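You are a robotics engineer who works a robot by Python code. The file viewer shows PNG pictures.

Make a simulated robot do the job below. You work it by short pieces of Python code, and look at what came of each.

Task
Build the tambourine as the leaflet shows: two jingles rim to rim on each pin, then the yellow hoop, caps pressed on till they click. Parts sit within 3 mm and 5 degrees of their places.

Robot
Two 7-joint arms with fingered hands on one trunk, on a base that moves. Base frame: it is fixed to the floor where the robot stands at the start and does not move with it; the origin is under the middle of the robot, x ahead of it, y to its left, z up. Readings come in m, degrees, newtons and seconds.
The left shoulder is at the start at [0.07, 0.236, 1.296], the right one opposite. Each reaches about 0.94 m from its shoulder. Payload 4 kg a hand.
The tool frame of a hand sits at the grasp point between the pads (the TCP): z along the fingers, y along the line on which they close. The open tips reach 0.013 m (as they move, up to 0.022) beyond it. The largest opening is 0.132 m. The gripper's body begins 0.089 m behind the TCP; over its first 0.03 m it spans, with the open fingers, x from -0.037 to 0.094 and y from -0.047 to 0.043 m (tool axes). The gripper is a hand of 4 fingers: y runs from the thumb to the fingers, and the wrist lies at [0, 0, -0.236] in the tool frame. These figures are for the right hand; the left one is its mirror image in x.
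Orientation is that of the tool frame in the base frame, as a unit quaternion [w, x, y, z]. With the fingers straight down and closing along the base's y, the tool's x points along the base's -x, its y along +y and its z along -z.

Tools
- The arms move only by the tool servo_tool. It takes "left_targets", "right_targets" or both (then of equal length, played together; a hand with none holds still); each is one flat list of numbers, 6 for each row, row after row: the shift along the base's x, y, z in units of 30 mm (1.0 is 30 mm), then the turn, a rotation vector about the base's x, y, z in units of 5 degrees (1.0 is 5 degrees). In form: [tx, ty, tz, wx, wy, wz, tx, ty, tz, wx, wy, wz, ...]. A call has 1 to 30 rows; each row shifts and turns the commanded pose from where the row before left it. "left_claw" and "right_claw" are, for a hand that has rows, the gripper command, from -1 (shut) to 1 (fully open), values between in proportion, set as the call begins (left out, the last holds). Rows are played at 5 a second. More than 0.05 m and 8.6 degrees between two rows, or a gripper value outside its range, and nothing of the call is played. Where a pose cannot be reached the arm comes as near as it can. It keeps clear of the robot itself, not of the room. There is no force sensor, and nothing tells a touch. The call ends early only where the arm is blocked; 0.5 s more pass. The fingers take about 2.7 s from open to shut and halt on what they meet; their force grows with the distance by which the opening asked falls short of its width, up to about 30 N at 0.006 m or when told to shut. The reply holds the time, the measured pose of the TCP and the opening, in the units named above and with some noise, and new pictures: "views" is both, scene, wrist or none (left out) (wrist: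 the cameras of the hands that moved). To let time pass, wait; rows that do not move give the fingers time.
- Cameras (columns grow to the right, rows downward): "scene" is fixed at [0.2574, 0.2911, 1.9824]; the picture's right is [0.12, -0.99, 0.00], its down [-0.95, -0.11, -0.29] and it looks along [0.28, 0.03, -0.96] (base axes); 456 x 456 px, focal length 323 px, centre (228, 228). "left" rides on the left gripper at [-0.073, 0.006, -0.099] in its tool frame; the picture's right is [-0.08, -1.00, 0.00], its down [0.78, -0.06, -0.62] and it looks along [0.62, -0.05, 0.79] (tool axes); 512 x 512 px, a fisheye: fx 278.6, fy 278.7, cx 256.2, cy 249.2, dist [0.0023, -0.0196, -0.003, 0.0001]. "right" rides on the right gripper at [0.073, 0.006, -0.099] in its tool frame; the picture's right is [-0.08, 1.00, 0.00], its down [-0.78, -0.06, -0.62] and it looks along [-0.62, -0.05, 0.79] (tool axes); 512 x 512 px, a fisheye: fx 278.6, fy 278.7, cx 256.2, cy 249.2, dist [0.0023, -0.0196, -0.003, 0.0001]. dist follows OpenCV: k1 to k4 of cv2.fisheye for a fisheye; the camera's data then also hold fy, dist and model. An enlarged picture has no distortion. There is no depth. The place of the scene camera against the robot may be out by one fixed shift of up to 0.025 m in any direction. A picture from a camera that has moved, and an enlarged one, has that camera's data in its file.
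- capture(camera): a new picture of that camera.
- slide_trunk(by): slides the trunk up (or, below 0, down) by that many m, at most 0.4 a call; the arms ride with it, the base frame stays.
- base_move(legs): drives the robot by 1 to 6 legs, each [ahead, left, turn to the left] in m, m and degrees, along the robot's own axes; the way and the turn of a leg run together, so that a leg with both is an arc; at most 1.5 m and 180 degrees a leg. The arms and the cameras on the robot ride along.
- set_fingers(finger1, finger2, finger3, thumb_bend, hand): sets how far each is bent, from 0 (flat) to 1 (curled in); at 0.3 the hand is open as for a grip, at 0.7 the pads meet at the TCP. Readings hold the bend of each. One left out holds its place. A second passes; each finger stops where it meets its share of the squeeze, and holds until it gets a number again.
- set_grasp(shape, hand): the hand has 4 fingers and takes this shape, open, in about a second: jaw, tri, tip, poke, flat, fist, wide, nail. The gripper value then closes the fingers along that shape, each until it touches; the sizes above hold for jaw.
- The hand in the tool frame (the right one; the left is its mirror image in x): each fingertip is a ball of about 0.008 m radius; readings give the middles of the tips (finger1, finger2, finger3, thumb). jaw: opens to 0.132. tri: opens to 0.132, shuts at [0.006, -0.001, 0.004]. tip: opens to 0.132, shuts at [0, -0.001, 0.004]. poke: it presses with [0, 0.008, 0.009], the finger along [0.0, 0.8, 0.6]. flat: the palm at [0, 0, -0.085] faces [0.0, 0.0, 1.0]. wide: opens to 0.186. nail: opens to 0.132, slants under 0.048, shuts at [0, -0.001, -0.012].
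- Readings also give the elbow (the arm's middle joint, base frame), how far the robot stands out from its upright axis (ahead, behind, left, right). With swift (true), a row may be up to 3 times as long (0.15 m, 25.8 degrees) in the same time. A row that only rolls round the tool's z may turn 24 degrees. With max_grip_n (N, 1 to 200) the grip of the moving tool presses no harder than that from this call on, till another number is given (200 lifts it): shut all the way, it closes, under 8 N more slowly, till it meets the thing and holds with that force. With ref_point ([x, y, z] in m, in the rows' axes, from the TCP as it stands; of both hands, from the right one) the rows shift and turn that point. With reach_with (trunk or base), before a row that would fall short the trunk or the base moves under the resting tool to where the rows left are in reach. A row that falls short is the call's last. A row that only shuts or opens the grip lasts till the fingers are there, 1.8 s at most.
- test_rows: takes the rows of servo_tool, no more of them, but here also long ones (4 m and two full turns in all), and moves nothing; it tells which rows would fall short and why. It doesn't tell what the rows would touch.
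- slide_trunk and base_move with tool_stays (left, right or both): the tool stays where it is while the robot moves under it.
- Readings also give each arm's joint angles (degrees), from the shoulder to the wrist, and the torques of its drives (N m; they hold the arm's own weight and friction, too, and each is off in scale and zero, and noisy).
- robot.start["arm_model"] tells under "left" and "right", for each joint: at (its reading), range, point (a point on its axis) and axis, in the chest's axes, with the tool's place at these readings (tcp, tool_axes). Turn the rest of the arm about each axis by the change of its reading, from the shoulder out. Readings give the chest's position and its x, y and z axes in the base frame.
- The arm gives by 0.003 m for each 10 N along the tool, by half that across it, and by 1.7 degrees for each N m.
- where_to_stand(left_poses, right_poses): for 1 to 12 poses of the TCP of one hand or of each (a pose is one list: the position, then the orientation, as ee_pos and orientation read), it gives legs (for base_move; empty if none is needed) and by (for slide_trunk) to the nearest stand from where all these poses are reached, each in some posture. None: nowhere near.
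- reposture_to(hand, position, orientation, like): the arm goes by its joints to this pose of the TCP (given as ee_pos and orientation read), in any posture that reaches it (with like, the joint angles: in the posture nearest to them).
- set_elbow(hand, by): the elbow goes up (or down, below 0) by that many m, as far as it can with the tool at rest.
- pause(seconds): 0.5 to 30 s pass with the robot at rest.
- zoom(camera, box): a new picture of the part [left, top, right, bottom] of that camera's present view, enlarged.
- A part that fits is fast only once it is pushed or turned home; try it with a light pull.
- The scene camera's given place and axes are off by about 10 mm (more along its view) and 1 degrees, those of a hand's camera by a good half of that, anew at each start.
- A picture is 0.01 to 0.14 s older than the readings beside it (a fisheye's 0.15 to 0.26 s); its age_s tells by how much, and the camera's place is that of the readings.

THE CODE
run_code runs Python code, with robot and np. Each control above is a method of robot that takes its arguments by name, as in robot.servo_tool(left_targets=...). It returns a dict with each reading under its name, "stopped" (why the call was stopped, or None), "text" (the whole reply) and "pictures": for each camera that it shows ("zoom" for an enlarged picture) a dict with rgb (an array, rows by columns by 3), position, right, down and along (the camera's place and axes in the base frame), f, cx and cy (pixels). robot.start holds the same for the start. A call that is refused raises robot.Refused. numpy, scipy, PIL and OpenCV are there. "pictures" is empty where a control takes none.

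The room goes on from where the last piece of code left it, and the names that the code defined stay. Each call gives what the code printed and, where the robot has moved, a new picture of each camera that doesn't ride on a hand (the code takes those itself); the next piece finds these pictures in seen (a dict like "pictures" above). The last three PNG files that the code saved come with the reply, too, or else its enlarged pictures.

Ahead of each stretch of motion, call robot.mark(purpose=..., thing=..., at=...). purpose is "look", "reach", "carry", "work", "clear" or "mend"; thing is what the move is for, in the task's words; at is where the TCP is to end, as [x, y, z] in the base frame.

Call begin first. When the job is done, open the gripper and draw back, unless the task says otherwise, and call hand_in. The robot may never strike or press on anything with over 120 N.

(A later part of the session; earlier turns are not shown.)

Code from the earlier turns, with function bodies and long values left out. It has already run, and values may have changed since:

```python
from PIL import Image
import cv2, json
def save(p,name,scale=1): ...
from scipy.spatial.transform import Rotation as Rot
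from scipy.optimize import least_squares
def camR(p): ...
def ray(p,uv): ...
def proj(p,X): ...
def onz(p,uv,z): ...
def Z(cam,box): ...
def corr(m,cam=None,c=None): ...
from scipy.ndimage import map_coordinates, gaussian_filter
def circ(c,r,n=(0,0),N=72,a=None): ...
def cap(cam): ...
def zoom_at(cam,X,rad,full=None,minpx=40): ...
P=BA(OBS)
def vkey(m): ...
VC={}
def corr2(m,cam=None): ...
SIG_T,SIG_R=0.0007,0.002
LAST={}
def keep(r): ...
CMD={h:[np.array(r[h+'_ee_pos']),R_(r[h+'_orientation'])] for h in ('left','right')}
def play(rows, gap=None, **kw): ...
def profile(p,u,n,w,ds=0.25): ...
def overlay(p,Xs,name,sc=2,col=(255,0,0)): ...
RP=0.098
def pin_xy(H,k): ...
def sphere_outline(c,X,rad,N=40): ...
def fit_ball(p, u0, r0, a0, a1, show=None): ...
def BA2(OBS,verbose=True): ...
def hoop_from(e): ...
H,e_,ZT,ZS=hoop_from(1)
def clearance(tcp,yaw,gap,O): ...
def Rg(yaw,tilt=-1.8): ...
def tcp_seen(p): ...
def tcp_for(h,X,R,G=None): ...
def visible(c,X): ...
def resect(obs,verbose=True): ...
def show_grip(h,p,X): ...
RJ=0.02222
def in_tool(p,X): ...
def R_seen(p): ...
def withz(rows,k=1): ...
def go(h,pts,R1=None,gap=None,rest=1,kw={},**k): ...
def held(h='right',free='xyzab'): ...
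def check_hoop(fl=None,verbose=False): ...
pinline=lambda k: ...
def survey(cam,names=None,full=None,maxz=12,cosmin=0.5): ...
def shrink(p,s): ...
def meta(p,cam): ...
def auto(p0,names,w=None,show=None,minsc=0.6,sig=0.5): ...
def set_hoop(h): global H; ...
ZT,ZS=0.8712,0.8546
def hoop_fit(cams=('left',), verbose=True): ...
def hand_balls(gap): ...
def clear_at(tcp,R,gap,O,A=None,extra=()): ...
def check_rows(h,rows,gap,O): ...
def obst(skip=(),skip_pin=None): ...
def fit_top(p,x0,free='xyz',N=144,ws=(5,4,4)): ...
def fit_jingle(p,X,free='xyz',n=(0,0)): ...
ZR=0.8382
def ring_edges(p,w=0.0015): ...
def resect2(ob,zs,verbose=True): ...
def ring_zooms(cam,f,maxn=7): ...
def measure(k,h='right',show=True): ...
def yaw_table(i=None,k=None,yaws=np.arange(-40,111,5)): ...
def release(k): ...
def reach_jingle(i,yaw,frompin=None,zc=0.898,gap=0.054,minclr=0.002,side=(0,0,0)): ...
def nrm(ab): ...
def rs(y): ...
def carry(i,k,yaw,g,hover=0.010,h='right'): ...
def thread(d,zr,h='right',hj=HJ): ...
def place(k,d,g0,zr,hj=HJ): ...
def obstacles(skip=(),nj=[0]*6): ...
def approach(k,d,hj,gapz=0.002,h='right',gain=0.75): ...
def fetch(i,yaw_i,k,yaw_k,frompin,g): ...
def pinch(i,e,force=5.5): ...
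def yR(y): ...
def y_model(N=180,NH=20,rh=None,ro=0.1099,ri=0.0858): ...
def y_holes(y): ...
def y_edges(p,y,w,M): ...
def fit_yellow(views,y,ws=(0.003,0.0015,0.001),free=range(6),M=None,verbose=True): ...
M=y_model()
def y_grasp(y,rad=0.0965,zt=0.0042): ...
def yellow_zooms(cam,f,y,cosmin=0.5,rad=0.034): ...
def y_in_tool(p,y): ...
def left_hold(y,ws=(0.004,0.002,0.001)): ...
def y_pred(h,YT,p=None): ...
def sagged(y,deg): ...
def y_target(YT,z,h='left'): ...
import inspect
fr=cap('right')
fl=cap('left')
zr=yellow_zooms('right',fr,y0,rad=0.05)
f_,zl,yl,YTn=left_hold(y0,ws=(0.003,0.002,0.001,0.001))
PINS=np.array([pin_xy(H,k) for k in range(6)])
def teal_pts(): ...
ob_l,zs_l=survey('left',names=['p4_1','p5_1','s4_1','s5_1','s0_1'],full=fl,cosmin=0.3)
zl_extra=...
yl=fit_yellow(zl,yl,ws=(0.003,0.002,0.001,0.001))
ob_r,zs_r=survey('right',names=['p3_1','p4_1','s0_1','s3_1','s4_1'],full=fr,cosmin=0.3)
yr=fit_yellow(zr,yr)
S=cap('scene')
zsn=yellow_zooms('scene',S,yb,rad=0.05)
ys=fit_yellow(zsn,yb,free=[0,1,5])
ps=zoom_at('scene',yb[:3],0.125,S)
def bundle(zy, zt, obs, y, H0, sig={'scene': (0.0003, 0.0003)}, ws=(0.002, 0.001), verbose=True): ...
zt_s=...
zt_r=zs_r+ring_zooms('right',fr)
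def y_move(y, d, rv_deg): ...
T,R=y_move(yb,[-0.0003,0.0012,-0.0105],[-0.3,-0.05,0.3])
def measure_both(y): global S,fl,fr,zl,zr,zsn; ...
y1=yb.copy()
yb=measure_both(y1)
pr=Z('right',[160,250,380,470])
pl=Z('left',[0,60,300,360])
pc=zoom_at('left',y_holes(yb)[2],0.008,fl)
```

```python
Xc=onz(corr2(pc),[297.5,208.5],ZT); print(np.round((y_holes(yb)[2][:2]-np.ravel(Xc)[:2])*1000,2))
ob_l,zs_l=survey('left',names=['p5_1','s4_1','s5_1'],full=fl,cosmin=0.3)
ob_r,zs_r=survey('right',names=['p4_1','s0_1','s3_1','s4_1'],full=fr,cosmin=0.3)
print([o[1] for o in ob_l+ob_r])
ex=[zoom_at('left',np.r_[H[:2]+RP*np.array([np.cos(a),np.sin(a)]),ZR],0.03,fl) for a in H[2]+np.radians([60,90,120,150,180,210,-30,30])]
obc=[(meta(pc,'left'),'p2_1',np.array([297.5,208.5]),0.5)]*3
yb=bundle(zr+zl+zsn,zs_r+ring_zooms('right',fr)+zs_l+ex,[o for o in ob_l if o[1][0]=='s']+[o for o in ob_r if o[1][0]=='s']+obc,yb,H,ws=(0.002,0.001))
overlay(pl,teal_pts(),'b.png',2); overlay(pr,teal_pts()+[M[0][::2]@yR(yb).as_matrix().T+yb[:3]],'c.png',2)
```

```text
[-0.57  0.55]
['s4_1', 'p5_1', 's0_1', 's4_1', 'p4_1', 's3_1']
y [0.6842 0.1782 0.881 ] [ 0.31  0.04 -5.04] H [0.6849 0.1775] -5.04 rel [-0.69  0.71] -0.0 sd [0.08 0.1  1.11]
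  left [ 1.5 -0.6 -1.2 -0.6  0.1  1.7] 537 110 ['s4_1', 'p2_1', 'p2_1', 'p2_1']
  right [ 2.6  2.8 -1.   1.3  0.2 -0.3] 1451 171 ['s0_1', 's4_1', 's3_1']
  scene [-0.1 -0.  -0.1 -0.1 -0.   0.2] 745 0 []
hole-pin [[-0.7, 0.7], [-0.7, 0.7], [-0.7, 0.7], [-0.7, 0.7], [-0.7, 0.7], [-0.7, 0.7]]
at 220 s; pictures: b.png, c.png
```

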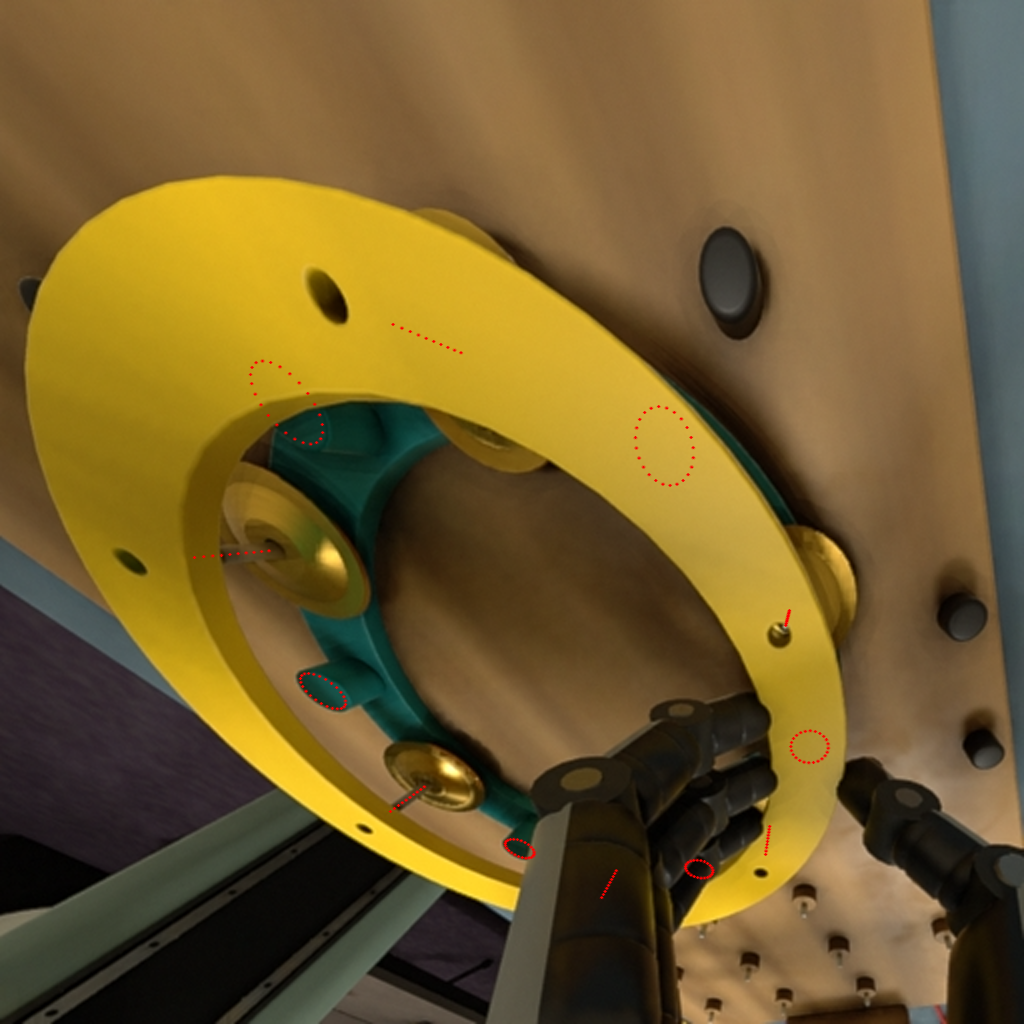

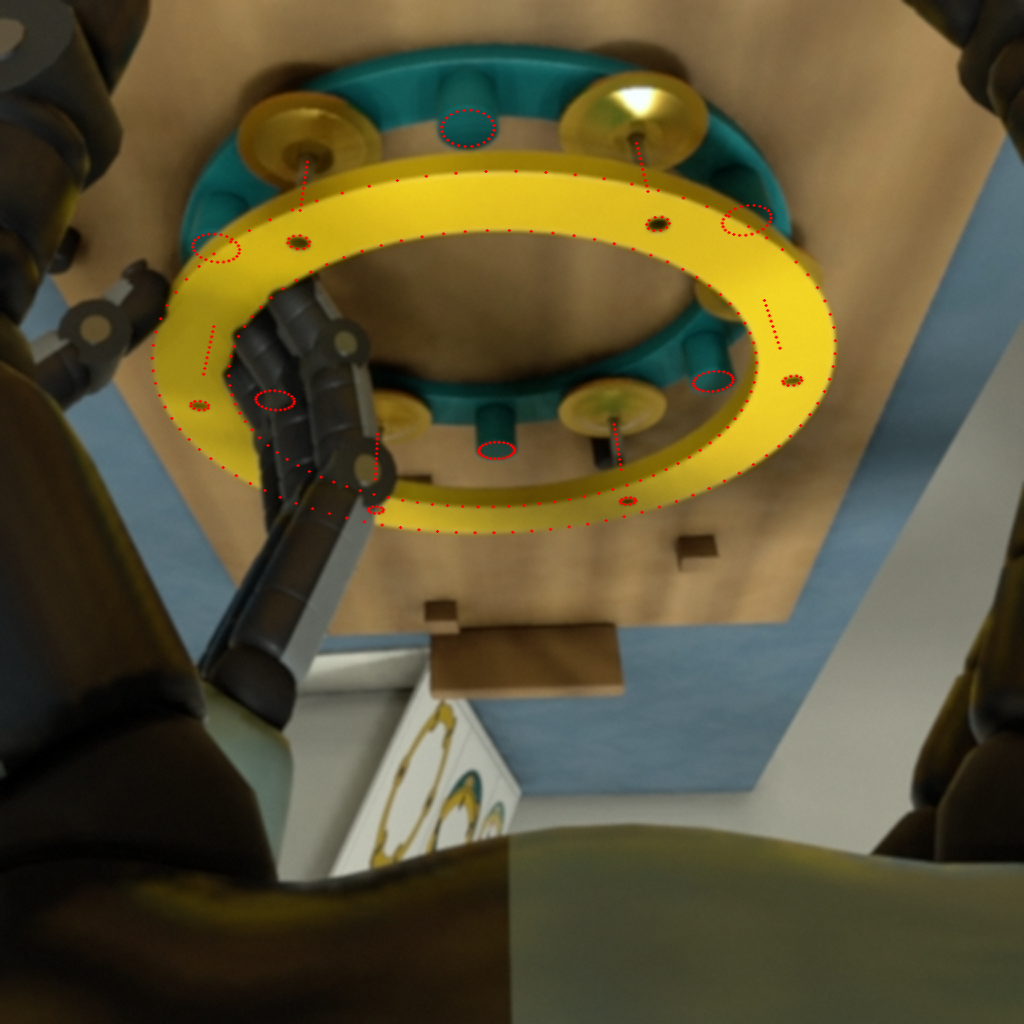

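```python
T0=CMD['left'][0].copy(); T=T0+[0.0004,-0.0004,-0.011]
robot.mark(purpose='carry',thing='yellow hoop',at=[float(x) for x in T0+[0.0004,-0.0004,-0.0195]])
r=go('left',[T0+[0.0003,-0.0003,-0.002],T],n=6,rest=3,blend=0.002)
fl=cap('left'); fr=cap('right'); S=cap('scene')
y1=yb.copy(); y1[:3]+=T-T0
zr=yellow_zooms('right',fr,y1,rad=0.05); y1=fit_yellow(zr,y1)
pr=Z('right',[160,250,380,470]); save(pr,'c.png',2)
save(fl,'b.png',1.5); ps=zoom_at('scene',yb[:3],0.125,S); save(ps,'a.png',2)
```

```text
left t=221.4 cmd [0.7647 0.1233 0.8701] read-cmd mm [-0.6  0.9  0.9] deg [0.46 0.11 0.1 ] gap 0.0212 stopped None
yellow [0.6827 0.1784 0.8699] deg [ 0.11 -0.11 -5.01] edges {-2: 499, -1: 504, 0: 62, 1: 63, 2: 80, 3: 33, 4: 68, 5: 90} med 0.6
at 221 s; pictures: scene, c.png, b.png, a.png
```

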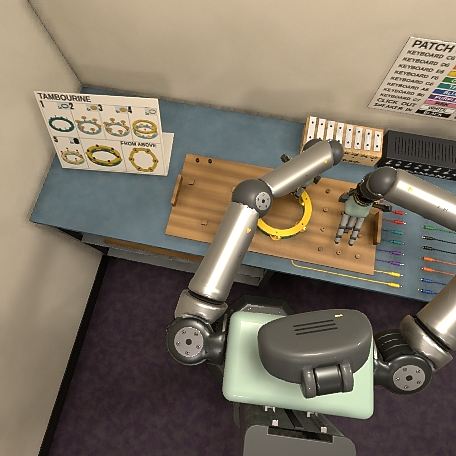

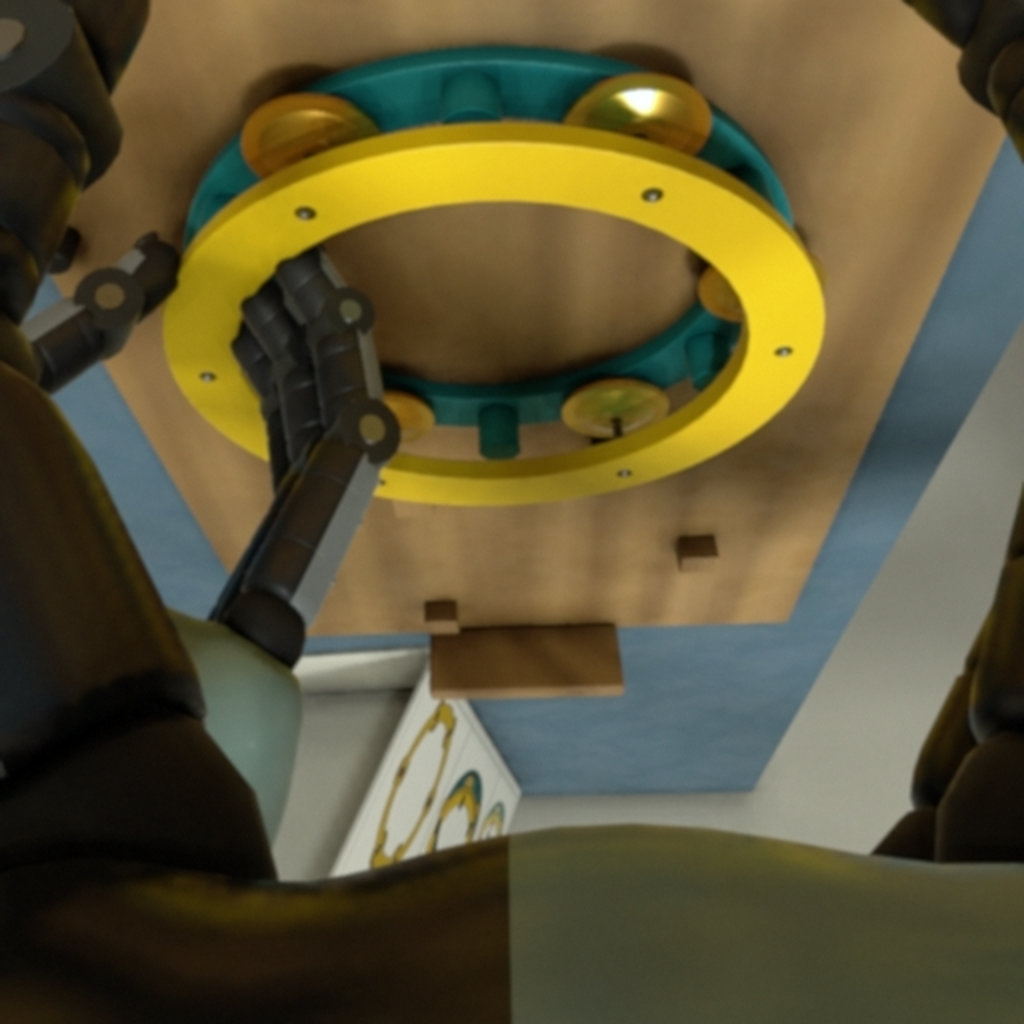

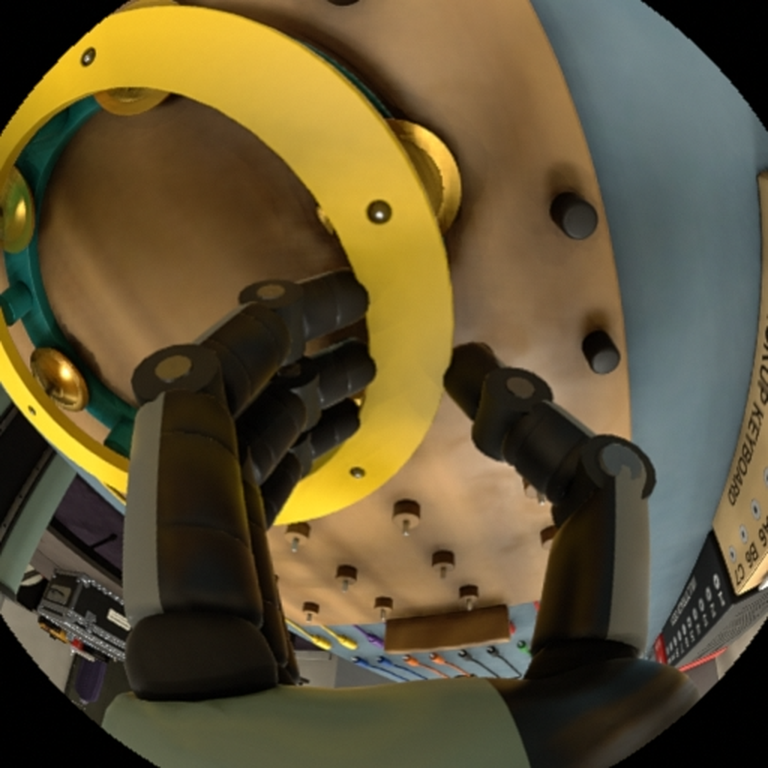

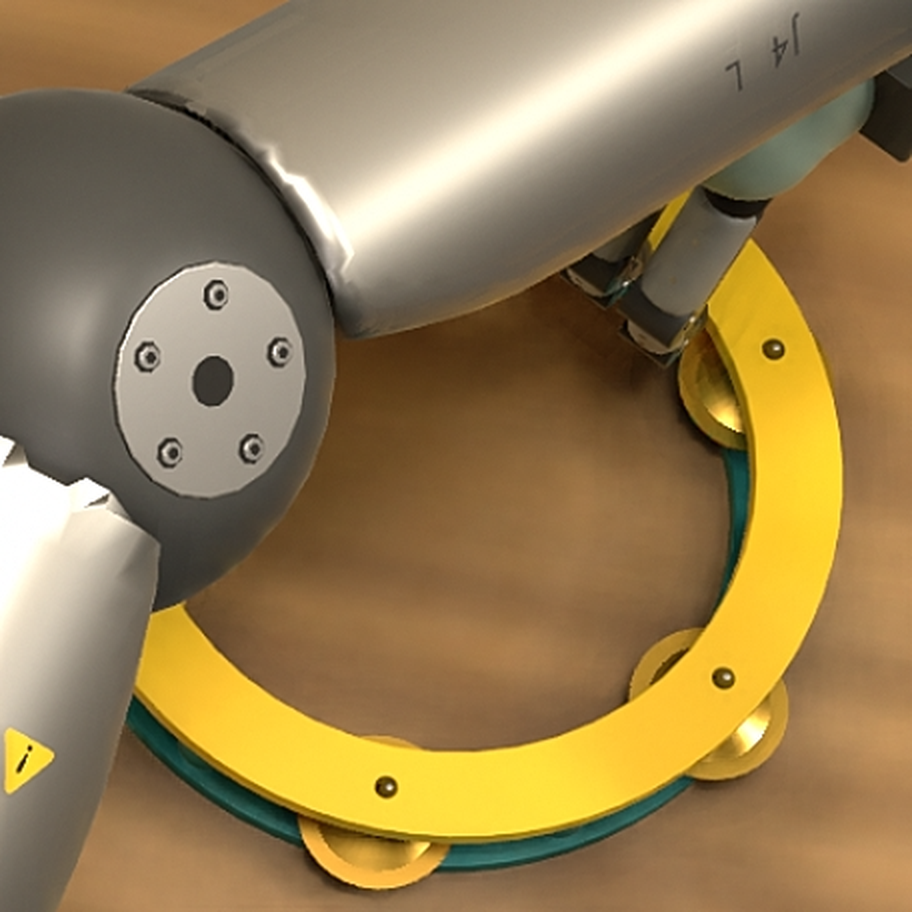

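```python
T=CMD['left'][0]+[0.0002,-0.0002,-0.0090]
robot.mark(purpose='carry',thing='yellow hoop',at=[float(x) for x in T])
r=go('left',[T],n=4,rest=3)
fl=cap('left'); fr=cap('right'); S=cap('scene')
y2=y1.copy(); y2[2]-=0.0085
zr=yellow_zooms('right',fr,y2,rad=0.05); y2=fit_yellow(zr,y2)
pr=Z('right',[160,250,380,470]); save(pr,'c.png',2)
save(Z('scene',[30,85,180,235]),'a.png',2)
save(Z('left',[340,110,450,270][:2]+[500,270]),'b.png',2)
```

```text
left t=222.9 cmd [0.7649 0.1231 0.8611] read-cmd mm [-0.6  1.9  1.7] deg [ 0.42 -0.05  0.26] gap 0.0222 stopped None
yellow [0.6836 0.1774 0.8636] deg [ 0.45  0.48 -4.98] edges {-2: 491, -1: 489, 0: 60, 1: 48, 2: 63, 3: 33, 4: 51, 5: 74} med 0.66
at 223 s; pictures: scene, c.png, a.png, b.png
```

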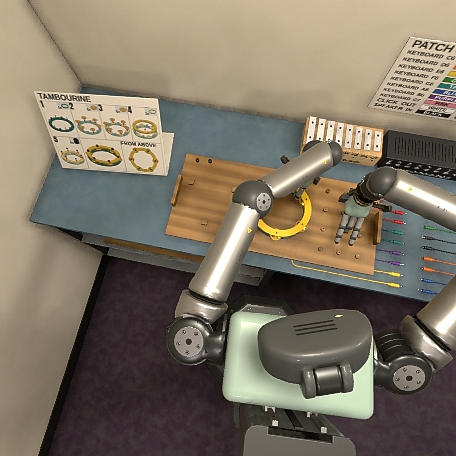

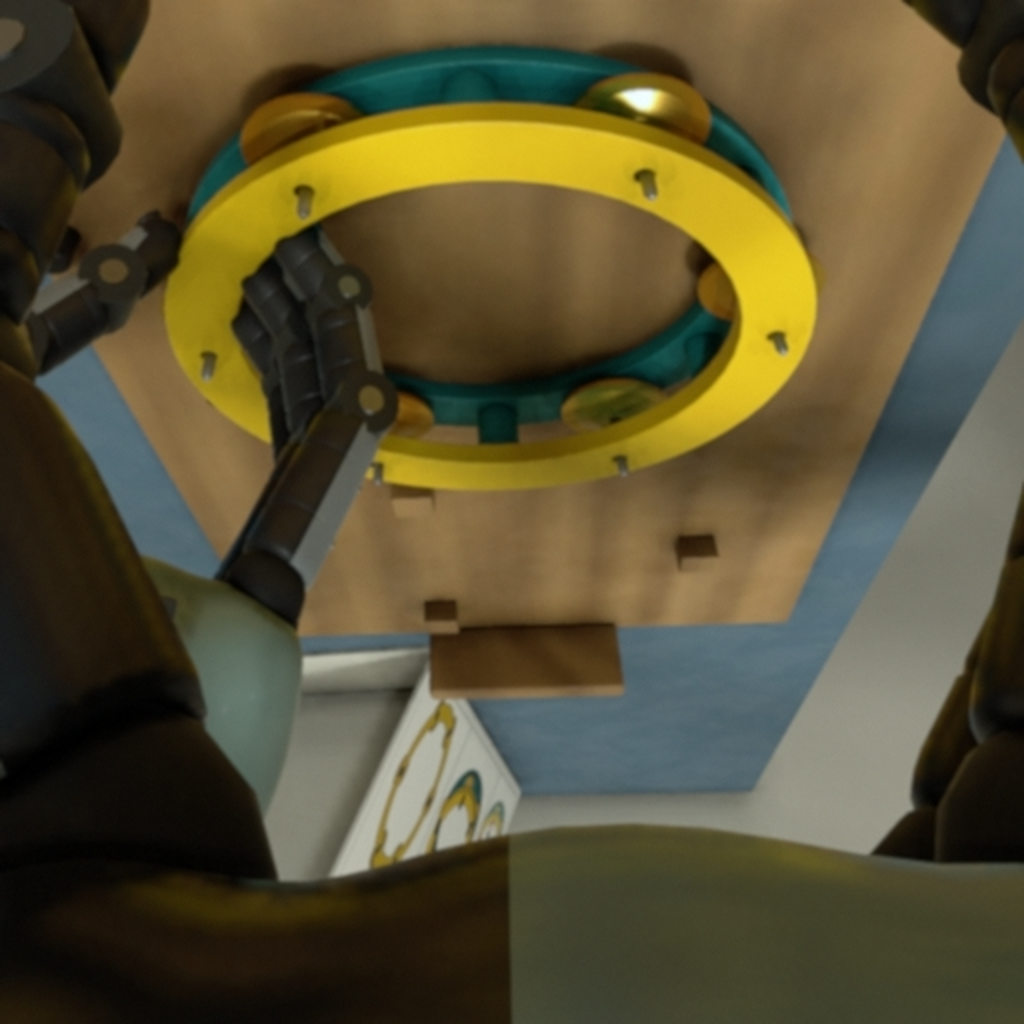

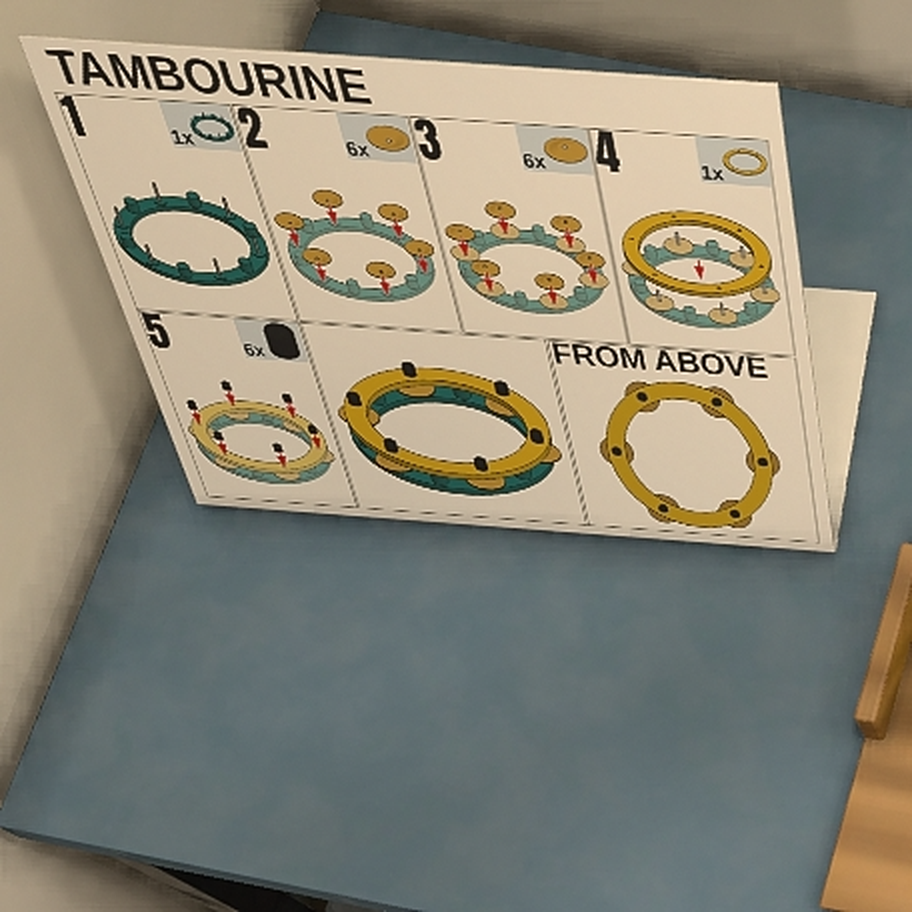

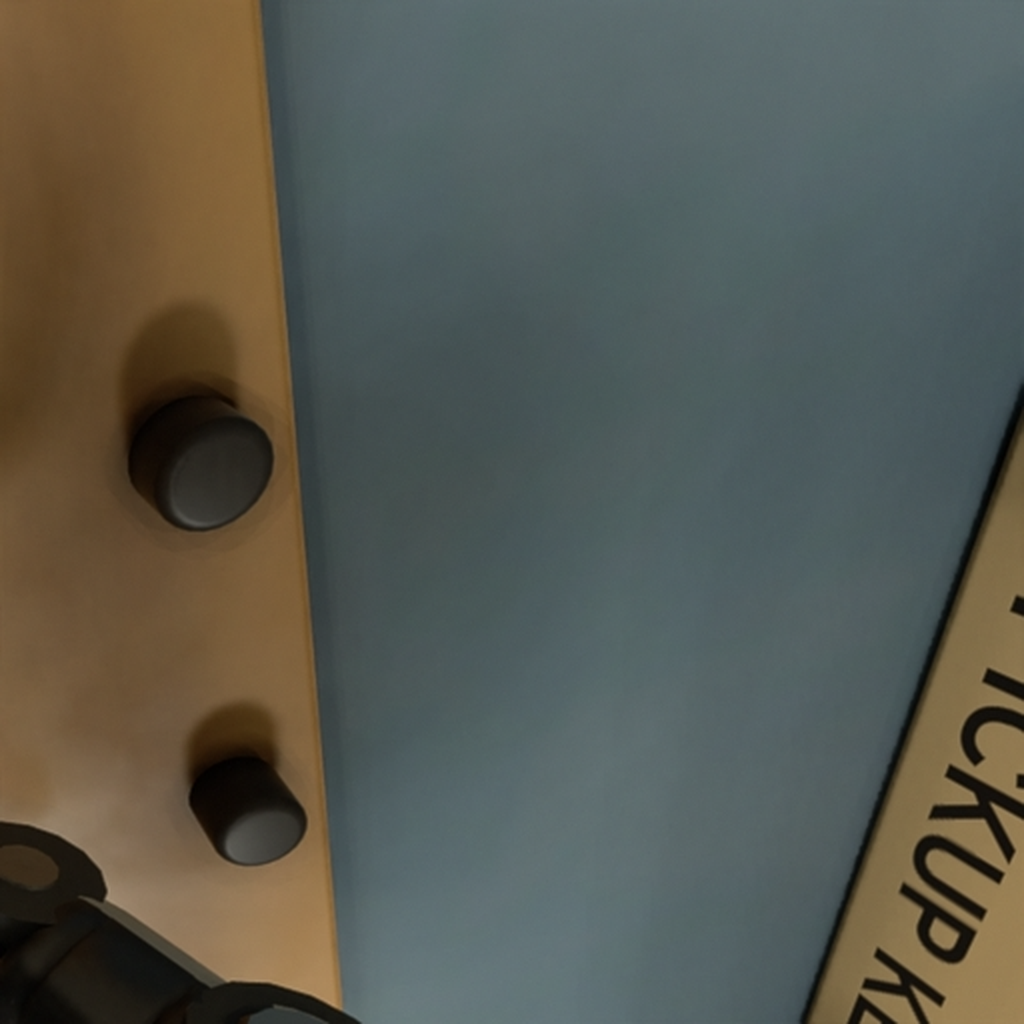

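```python
from scipy.spatial import ConvexHull
CAPD=[0.007,0.014,0.0015]
def cap_pts(x,D=None,N=64):
    r_,h_,f_=CAPD if D is None else D; a=np.linspace(0,2*np.pi,N,endpoint=False); e=np.c_[np.cos(a),np.sin(a)]
    prof=[(r_-0.0004,0),(r_,0.0004)]+[(r_-f_+f_*np.cos(t),h_-f_+f_*np.sin(t)) for t in np.radians([0,22.5,45,67.5,90])]
    X=np.concatenate([np.c_[e*r,np.full(N,z)] for r,z in prof])
    return np.array(x[:3])+Rot.from_rotvec([x[3],x[4],0]).apply(X)
def cap_hull(c,x,D=None):
    u=proj(c,cap_pts(x,D)); h=ConvexHull(u); return u[h.vertices],h.equations
def cap_edges(p,x,w,D=None,N=70,minc=9):
    c=corr2(p); v,eq=cap_hull(c,x,D); v=np.r_[v,v[:1]]; s=np.r_[0,np.cumsum(np.linalg.norm(np.diff(v,axis=0),axis=1))]
    t=np.linspace(0,s[-1],N,endpoint=False); u=np.c_[np.interp(t,s,v[:,0]),np.interp(t,s,v[:,1])]
    n=eq[np.argmax(u@eq[:,:2].T+eq[:,2],1),:2]; dz=(np.array(x[:3])-c['position'])@c['along']; ppm=p['f']/dz
    ww=max(3,w*ppm); W=p['rgb'].shape[0]; m=(u.min(1)>ww+3)&(u.max(1)<W-ww-3); u,n=u[m],n[m]
    if not len(u): return np.zeros((0,2)),ppm
    ss,vv,g=profile(p,u,n,ww+2); out=[]
    col=vv[...,0]*0.5+np.hypot(vv[...,1],vv[...,2])   # wood, yellow and teal are brighter and more coloured than the cap
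    gg=np.gradient(gaussian_filter(col,(0,3)),axis=1)
    for j in range(len(u)):
        if col[j,-6:].mean()-col[j,:6].mean()<minc or col[j,-6:].mean()<18: continue
        i=gg[j].argmax()
        if 3<i<len(ss)-4: out.append(u[j]+n[j]*ss[i])
    return np.array(out).reshape(-1,2),ppm
def fit_cap(views,x,free=(0,1),ws=(0.003,0.0015,0.0008),D=None,freeD=False,prior=None,show=None,verbose=True):
    x=np.array(x,float); D=np.array(CAPD if D is None else D); free=list(free); Cs=[corr2(p) for p in views]
    for w in ws:
        E=[cap_edges(p,x,w,D) for p in views]
        def f(z):
            xx=x.copy(); xx[free]=z[:len(free)]; DD=z[len(free):] if freeD else D; out=[]
            for c,(e,ppm),p in zip(Cs,E,views):
                if len(e): eq=cap_hull(c,xx,DD)[1]; out.append((e@eq[:,:2].T+eq[:,2]).max(1)/ppm/(0.00008 if p['cam']=='left' else 0.00025))
            if prior is not None: out.append(prior(xx))
            return np.concatenate(out)
        z0=np.r_[x[free],D] if freeD else x[free]
        s=least_squares(f,z0,loss='cauchy',x_scale=0.001,diff_step=None); x[free]=s.x[:len(free)]
        if freeD: D=s.x[len(free):]
    if verbose: print('cap',x[:3],'tilt',np.degrees(x[3:]).round(1),'D',np.round(D*1000,2),[len(e[0]) for e in E],'med',np.median(np.abs(s.fun)).round(2))
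    if show:
        ims=[]
        for p,c,(e,_) in zip(views,Cs,E):
            im=np.ascontiguousarray((255*(np.asarray(p['rgb'])/255.)**0.7).astype(np.uint8)); k=512/im.shape[0]; im=cv2.resize(im,(512,512))
            cv2.polylines(im,[np.round((cap_hull(c,x,D)[0]*k-.5)*16).astype(np.int32)],True,(255,0,0),1,cv2.LINE_AA,4)
            for u in e: cv2.circle(im,tuple(np.round((u*k-.5)*16).astype(int).tolist()),20,(0,255,0),-1,cv2.LINE_AA,4)
            ims.append(im)
        Image.fromarray(np.concatenate(ims,1)).save(show)
    return (x,D) if freeD else x
print({k:P[k] for k in P if k[0]=='c'})
ZTRAY=0.830
CAP={}
for i in (4,5):
    x=np.r_[P[f'c{i}'][:2],ZTRAY,0,0]; v=zoom_at('left',x[:3]+[0,0,0.007],0.018,fl)
    x,D=fit_cap([v],x,ws=(0.005,0.003,0.0015,0.0008),freeD=True,show=f'k{i}.png'); CAP[i]=x
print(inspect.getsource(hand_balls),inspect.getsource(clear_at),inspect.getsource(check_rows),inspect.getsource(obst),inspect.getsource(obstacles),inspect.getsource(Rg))
```

```text
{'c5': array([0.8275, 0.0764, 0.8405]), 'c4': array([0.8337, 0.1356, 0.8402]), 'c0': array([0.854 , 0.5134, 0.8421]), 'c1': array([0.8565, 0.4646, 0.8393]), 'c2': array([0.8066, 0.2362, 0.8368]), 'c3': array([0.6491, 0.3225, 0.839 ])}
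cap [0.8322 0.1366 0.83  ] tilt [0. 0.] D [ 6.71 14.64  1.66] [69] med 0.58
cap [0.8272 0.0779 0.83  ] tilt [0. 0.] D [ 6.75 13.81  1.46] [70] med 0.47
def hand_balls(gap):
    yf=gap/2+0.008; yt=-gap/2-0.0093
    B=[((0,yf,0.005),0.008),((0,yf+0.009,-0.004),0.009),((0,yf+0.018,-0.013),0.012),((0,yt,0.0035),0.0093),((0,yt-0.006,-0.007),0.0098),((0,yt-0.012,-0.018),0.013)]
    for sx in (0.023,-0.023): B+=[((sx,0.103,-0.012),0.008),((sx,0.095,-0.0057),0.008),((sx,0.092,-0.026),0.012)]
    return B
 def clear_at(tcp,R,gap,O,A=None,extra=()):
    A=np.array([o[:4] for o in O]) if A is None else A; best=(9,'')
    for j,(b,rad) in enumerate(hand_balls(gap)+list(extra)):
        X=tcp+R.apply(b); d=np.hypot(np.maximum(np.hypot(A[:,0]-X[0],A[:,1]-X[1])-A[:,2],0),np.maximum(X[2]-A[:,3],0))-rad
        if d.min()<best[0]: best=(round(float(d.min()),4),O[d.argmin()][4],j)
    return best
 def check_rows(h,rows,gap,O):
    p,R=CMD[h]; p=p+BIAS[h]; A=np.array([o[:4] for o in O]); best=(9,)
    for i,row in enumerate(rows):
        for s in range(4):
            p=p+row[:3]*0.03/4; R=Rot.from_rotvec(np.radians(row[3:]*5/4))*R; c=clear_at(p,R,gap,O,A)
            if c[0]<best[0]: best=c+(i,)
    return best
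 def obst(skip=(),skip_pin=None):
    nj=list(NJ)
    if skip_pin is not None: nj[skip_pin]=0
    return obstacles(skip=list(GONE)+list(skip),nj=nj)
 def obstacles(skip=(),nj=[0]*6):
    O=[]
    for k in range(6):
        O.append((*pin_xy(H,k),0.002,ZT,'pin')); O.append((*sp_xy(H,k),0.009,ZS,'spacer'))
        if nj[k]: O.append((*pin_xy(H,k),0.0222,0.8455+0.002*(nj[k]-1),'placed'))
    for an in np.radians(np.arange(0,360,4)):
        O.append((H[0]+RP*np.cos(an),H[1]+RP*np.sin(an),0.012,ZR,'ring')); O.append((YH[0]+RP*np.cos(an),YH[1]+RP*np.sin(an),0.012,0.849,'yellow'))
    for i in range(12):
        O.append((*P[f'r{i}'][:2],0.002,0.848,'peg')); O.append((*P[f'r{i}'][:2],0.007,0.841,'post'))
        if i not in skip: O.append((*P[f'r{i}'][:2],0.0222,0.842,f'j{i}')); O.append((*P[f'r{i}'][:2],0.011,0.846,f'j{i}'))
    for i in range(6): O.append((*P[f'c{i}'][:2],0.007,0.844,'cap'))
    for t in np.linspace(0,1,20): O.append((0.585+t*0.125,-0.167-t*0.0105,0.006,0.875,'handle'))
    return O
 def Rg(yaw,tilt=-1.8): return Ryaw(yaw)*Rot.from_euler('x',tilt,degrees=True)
at 223 s; pictures: k4.png, k5.png
```

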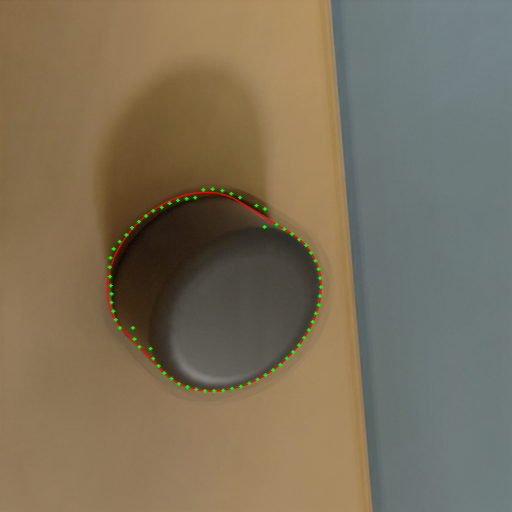

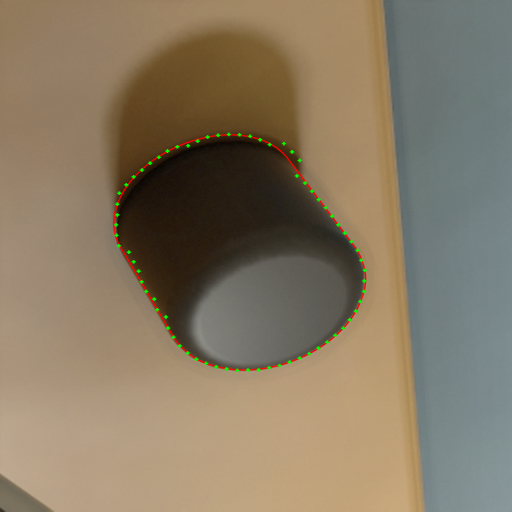

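```python
CAPD=[0.0067,0.0135,0.0015]
for i in range(4): CAP[i]=np.r_[P[f'c{i}'][:2],ZTRAY,0,0]
ZY=0.8618; DONE={}   # pin -> cap
def obs2(skip_cap=None,skip_pin=None,done=None):
    done=DONE if done is None else done; O=[]
    for k in range(6):
        if k!=skip_pin: O.append((*pin_xy(H,k),0.007,ZY+0.0137,f'cap on {k}') if k in done else (*pin_xy(H,k),0.002,ZT,f'pin{k}'))
        O.append((*pin_xy(H,k),0.0232,0.849,'jingle'))
    if skip_pin is None:
        for an in np.radians(np.arange(0,360,3)): O.append((H[0]+RP*np.cos(an),H[1]+RP*np.sin(an),0.012,ZY,'hoop'))
    for i in range(12): O.append((*P[f'r{i}'][:2],0.002,0.848,'peg')); O.append((*P[f'r{i}'][:2],0.007,0.841,'post'))
    for i in range(6):
        if i!=skip_cap and i not in done.values(): O.append((*CAP[i][:2],0.007,0.844,f'c{i}'))
    for b in [(0.745,0.352),(0.75,0.527),(0.60,0.45)]: O.append((*b,0.015,0.841,'block'))
    for t in np.linspace(0,1,20): O.append((0.585+t*0.125,-0.167-t*0.0105,0.006,0.875,'handle')); O.append((0.665+t*0.135,0.585-t*0.012,0.012,0.875,'handle'))
    for y_ in np.arange(-0.3,0.25,0.01): O.append((0.915,y_,0.015,0.90,'keyboard'))
    return O
yaws=np.arange(30,215,10)
print('      ',yaws)
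for i in range(6):
    O=obs2(skip_cap=i); print('cap',i,[int(1000*clear_at(np.r_[CAP[i][:2],0.844],Rg(a),0.028,O)[0]) for a in yaws])
for k in range(6):
    O=obs2(skip_pin=k,done={j:j for j in range(6)}); print('pin',k,[int(1000*clear_at(np.r_[pin_xy(H,k),0.875],Rg(a),0.028,O)[0]) for a in yaws])
print(LAST['left_joints'] if 'left_joints' in LAST else list(LAST.keys()))
```

```text
[ 30  40  50  60  70  80  90 100 110 120 130 140 150 160 170 180 190 200 210]
cap 0 [-12, -12, -7, -12, -12, 0, 3, 3, 7, 21, 23, 18, 12, 7, 3, 2, 2, 4, 9]
cap 1 [6, -2, 5, 15, 8, 10, 20, 35, 31, 27, 22, 17, 12, 8, 5, 4, 4, 6, 10]
cap 2 [13, 4, -8, -8, -10, -12, -12, -12, -12, -12, -12, -12, -12, -11, -8, -8, 3, 3, 0]
cap 3 [-7, -4, 0, 4, 9, 15, 22, 23, 19, 11, -3, -8, -3, -8, -8, -10, -12, -11, -10]
cap 4 [-7, -5, -8, -6, -8, -8, -6, -8, -4, -8, -8, -1, 13, 9, 7, 7, 9, 3, -9]
cap 5 [-7, -8, -8, -8, -8, -6, -8, -8, -4, 8, 2, 6, 8, 1, 8, 10, 12, 8, -6]
pin 0 [3, 0, 6, 12, 12, 12, 12, 12, 12, 12, 12, 12, 12, 12, 12, 12, 12, 12, 12]
pin 1 [12, 12, 12, 6, 0, 3, 3, 0, 6, 12, 12, 12, 12, 12, 12, 12, 12, 12, 12]
pin 2 [3, 0, 6, 12, 12, 12, 12, 12, 12, 6, 0, 3, 3, 0, 6, 12, 12, 12, 12]
pin 3 [12, 12, 12, 6, 0, 3, 3, 0, 6, 12, 12, 12, 12, 12, 12, 6, 0, 3, 3]
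pin 4 [12, 12, 12, 12, 12, 12, 12, 12, 12, 6, 0, 3, 3, 0, 6, 12, 12, 12, 12]
pin 5 [12, 12, 12, 12, 12, 12, 12, 12, 12, 12, 12, 12, 12, 12, 12, 6, 0, 3, 3]
['stopped', 'text', 't', 'left_ee_pos', 'left_orientation', 'left_finger_gap', 'left_shape', 'left_bend', 'left_fingertips', 'left_joint angles', 'left_joint torques', 'left_elbow', 'right_ee_pos', 'right_orientation', 'right_finger_gap', 'right_shape', 'right_bend', 'right_fingertips', 'right_joint angles', 'right_joint torques', 'right_elbow', "left joints allow a turn about the tool's z of", 'trunk travel left (down, up)', 'robot x, y, heading', 'stands out', 'chest position', 'chest axes', 'pictures']
at 223 s; pictures: none, as the robot has not moved
```

```python
def test(h,poses):
    p,R=CMD[h]; rows=[]
    for X,R1 in poses:
        rows.append(np.r_[(np.array(X)-p)/0.03,(R1*R.inv()).as_rotvec(degrees=True)/5]); p,R=np.array(X),R1
    return robot.test_rows(**{h+'_targets':[float(x) for x in np.ravel(rows)]})['text']
up=lambda xy,z:np.r_[xy[:2],z]
print(LAST['left_joint angles'],LAST["left joints allow a turn about the tool's z of"])
print(test('left',[(up(CMD['left'][0],0.90),Rg(56)),(up(CAP[2],0.90),Rg(30)),(up(CAP[2],0.844),Rg(30)),(up(CAP[2],0.90),Rg(30)),(up(pin_xy(H,3),0.875),Rg(40)),(up(CAP[3],0.844),Rg(95)),(up(pin_xy(H,4),0.875),Rg(100)),(up(CAP[1],0.844),Rg(100)),(up(pin_xy(H,5),0.875),Rg(110)),(up(CAP[0],0.844),Rg(125)),(up(pin_xy(H,0),0.875),Rg(130)),(up(CAP[5],0.90),Rg(150)),(up(CAP[5],0.844),Rg(150)),(up(pin_xy(H,1),0.875),Rg(150)),(up(CAP[4],0.844),Rg(150)),(up(pin_xy(H,2),0.875),Rg(170))]))
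s0=dict(robot.start['pictures']['scene'],cam='scene'); save(dict(rgb=np.asarray(s0['rgb'])[140:290,150:400]),'a.png',4); save(dict(rgb=np.asarray(S['rgb'])[140:290,150:400]),'b.png',4)
for i in (0,1):
    v=zoom_at('scene',CAP[i][:3]+[0,0,0.007],0.018,S); CAP[i]=fit_cap([v],CAP[i],ws=(0.004,0.002,0.0012))
v=Z('left',[170,0,290,120]); v['cam']='left'; overlay(v,[cap_pts(CAP[2],N=12)],'c.png',1)
```

```text
[103.3, -13.4, -125.9, 48.8, -71.5, 37.1, -60.9] [130.0, -240.0]
left hand would fall short: row 12, 13 (row 12: the arm would meet the robot's body; short by 0.021 m and 2.0 degrees; another posture of the arm reaches the last pose; with reach_with the robot looks for a place from which the rows are in reach)
left fingertips at the last pose, as now bent (base frame): [[0.756, 0.156, 0.871], [0.78, 0.155, 0.87], [0.802, 0.147, 0.87], [0.786, 0.19, 0.87]]
cap [0.853 0.513 0.83 ] tilt [0. 0.] D [ 6.7 13.5  1.5] [70] med 0.32
cap [0.8544 0.4635 0.83  ] tilt [0. 0.] D [ 6.7 13.5  1.5] [70] med 0.28
at 223 s; pictures: scene, a.png, b.png, c.png
```

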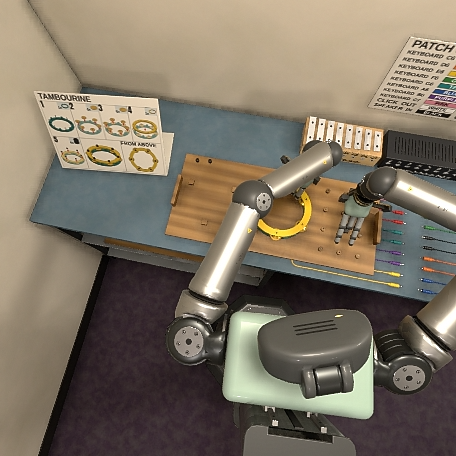

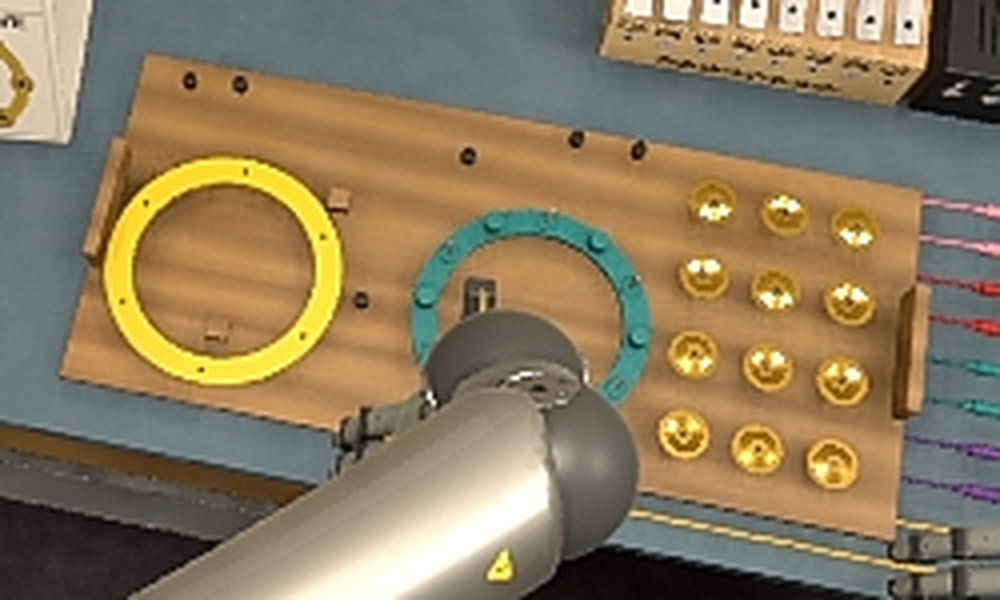

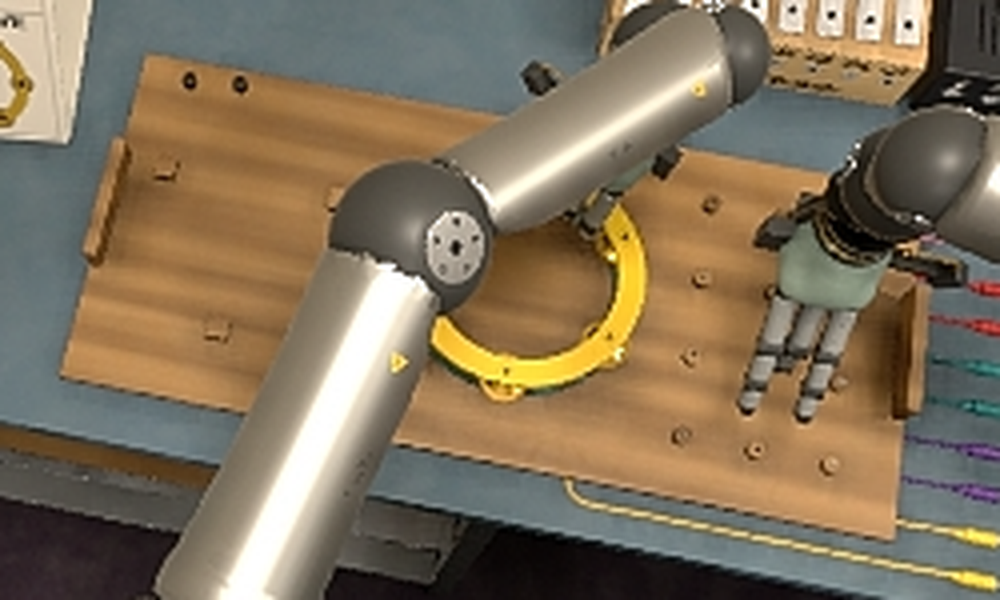

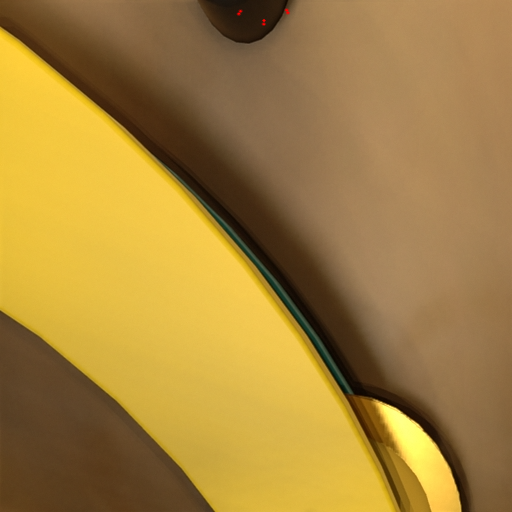

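```python
T0=CMD['left'][0].copy()
robot.mark(purpose='clear',thing='yellow hoop',at=[float(x) for x in T0+[0,0,0.035]])
r=play({'left':np.array([[0,0,0,0,0,0.]])},{'left':0.044})
T=np.r_[CAP[2][:2],0.908]
r=go('left',[T0+[0,0,0.035]],n=3,rest=0)
robot.mark(purpose='reach',thing='cap',at=[float(x) for x in np.r_[CAP[2][:2],0.844]])
r=go('left',[T],Rg(30),rest=0)
r=keep(robot.set_grasp(shape='tip',hand='left'))
fl=cap('left'); fr=cap('right'); S=cap('scene'); save(fl,'a.png',1.5); save(Z('right',[160,250,380,470]),'b.png',2)
v=zoom_at('left',CAP[2][:3]+[0,0,0.007],0.018,fl); x,D=fit_cap([v],CAP[2],ws=(0.005,0.003,0.0015,0.0008),freeD=True,show='k.png')
```

```text
left t=224.3 cmd [0.7649 0.1231 0.8611] read-cmd mm [-1.3  0.1 -0.2] deg [ 0.   -0.01  0.22] gap 0.0436 stopped None
left t=225.4 cmd [0.7649 0.1231 0.8961] read-cmd mm [-0.5  1.8  0.9] deg [-0.   -0.01  0.12] gap 0.0436 stopped None
left t=227.9 cmd [0.8066 0.2362 0.908 ] read-cmd mm [1.9 0.6 0.4] deg [ 0.12 -0.1   0.13] gap 0.0436 stopped None
cap [0.8052 0.2383 0.83  ] tilt [0. 0.] D [ 6.74 14.4   0.73] [70] med 0.59
at 229 s; pictures: scene, a.png, b.png, k.png
```

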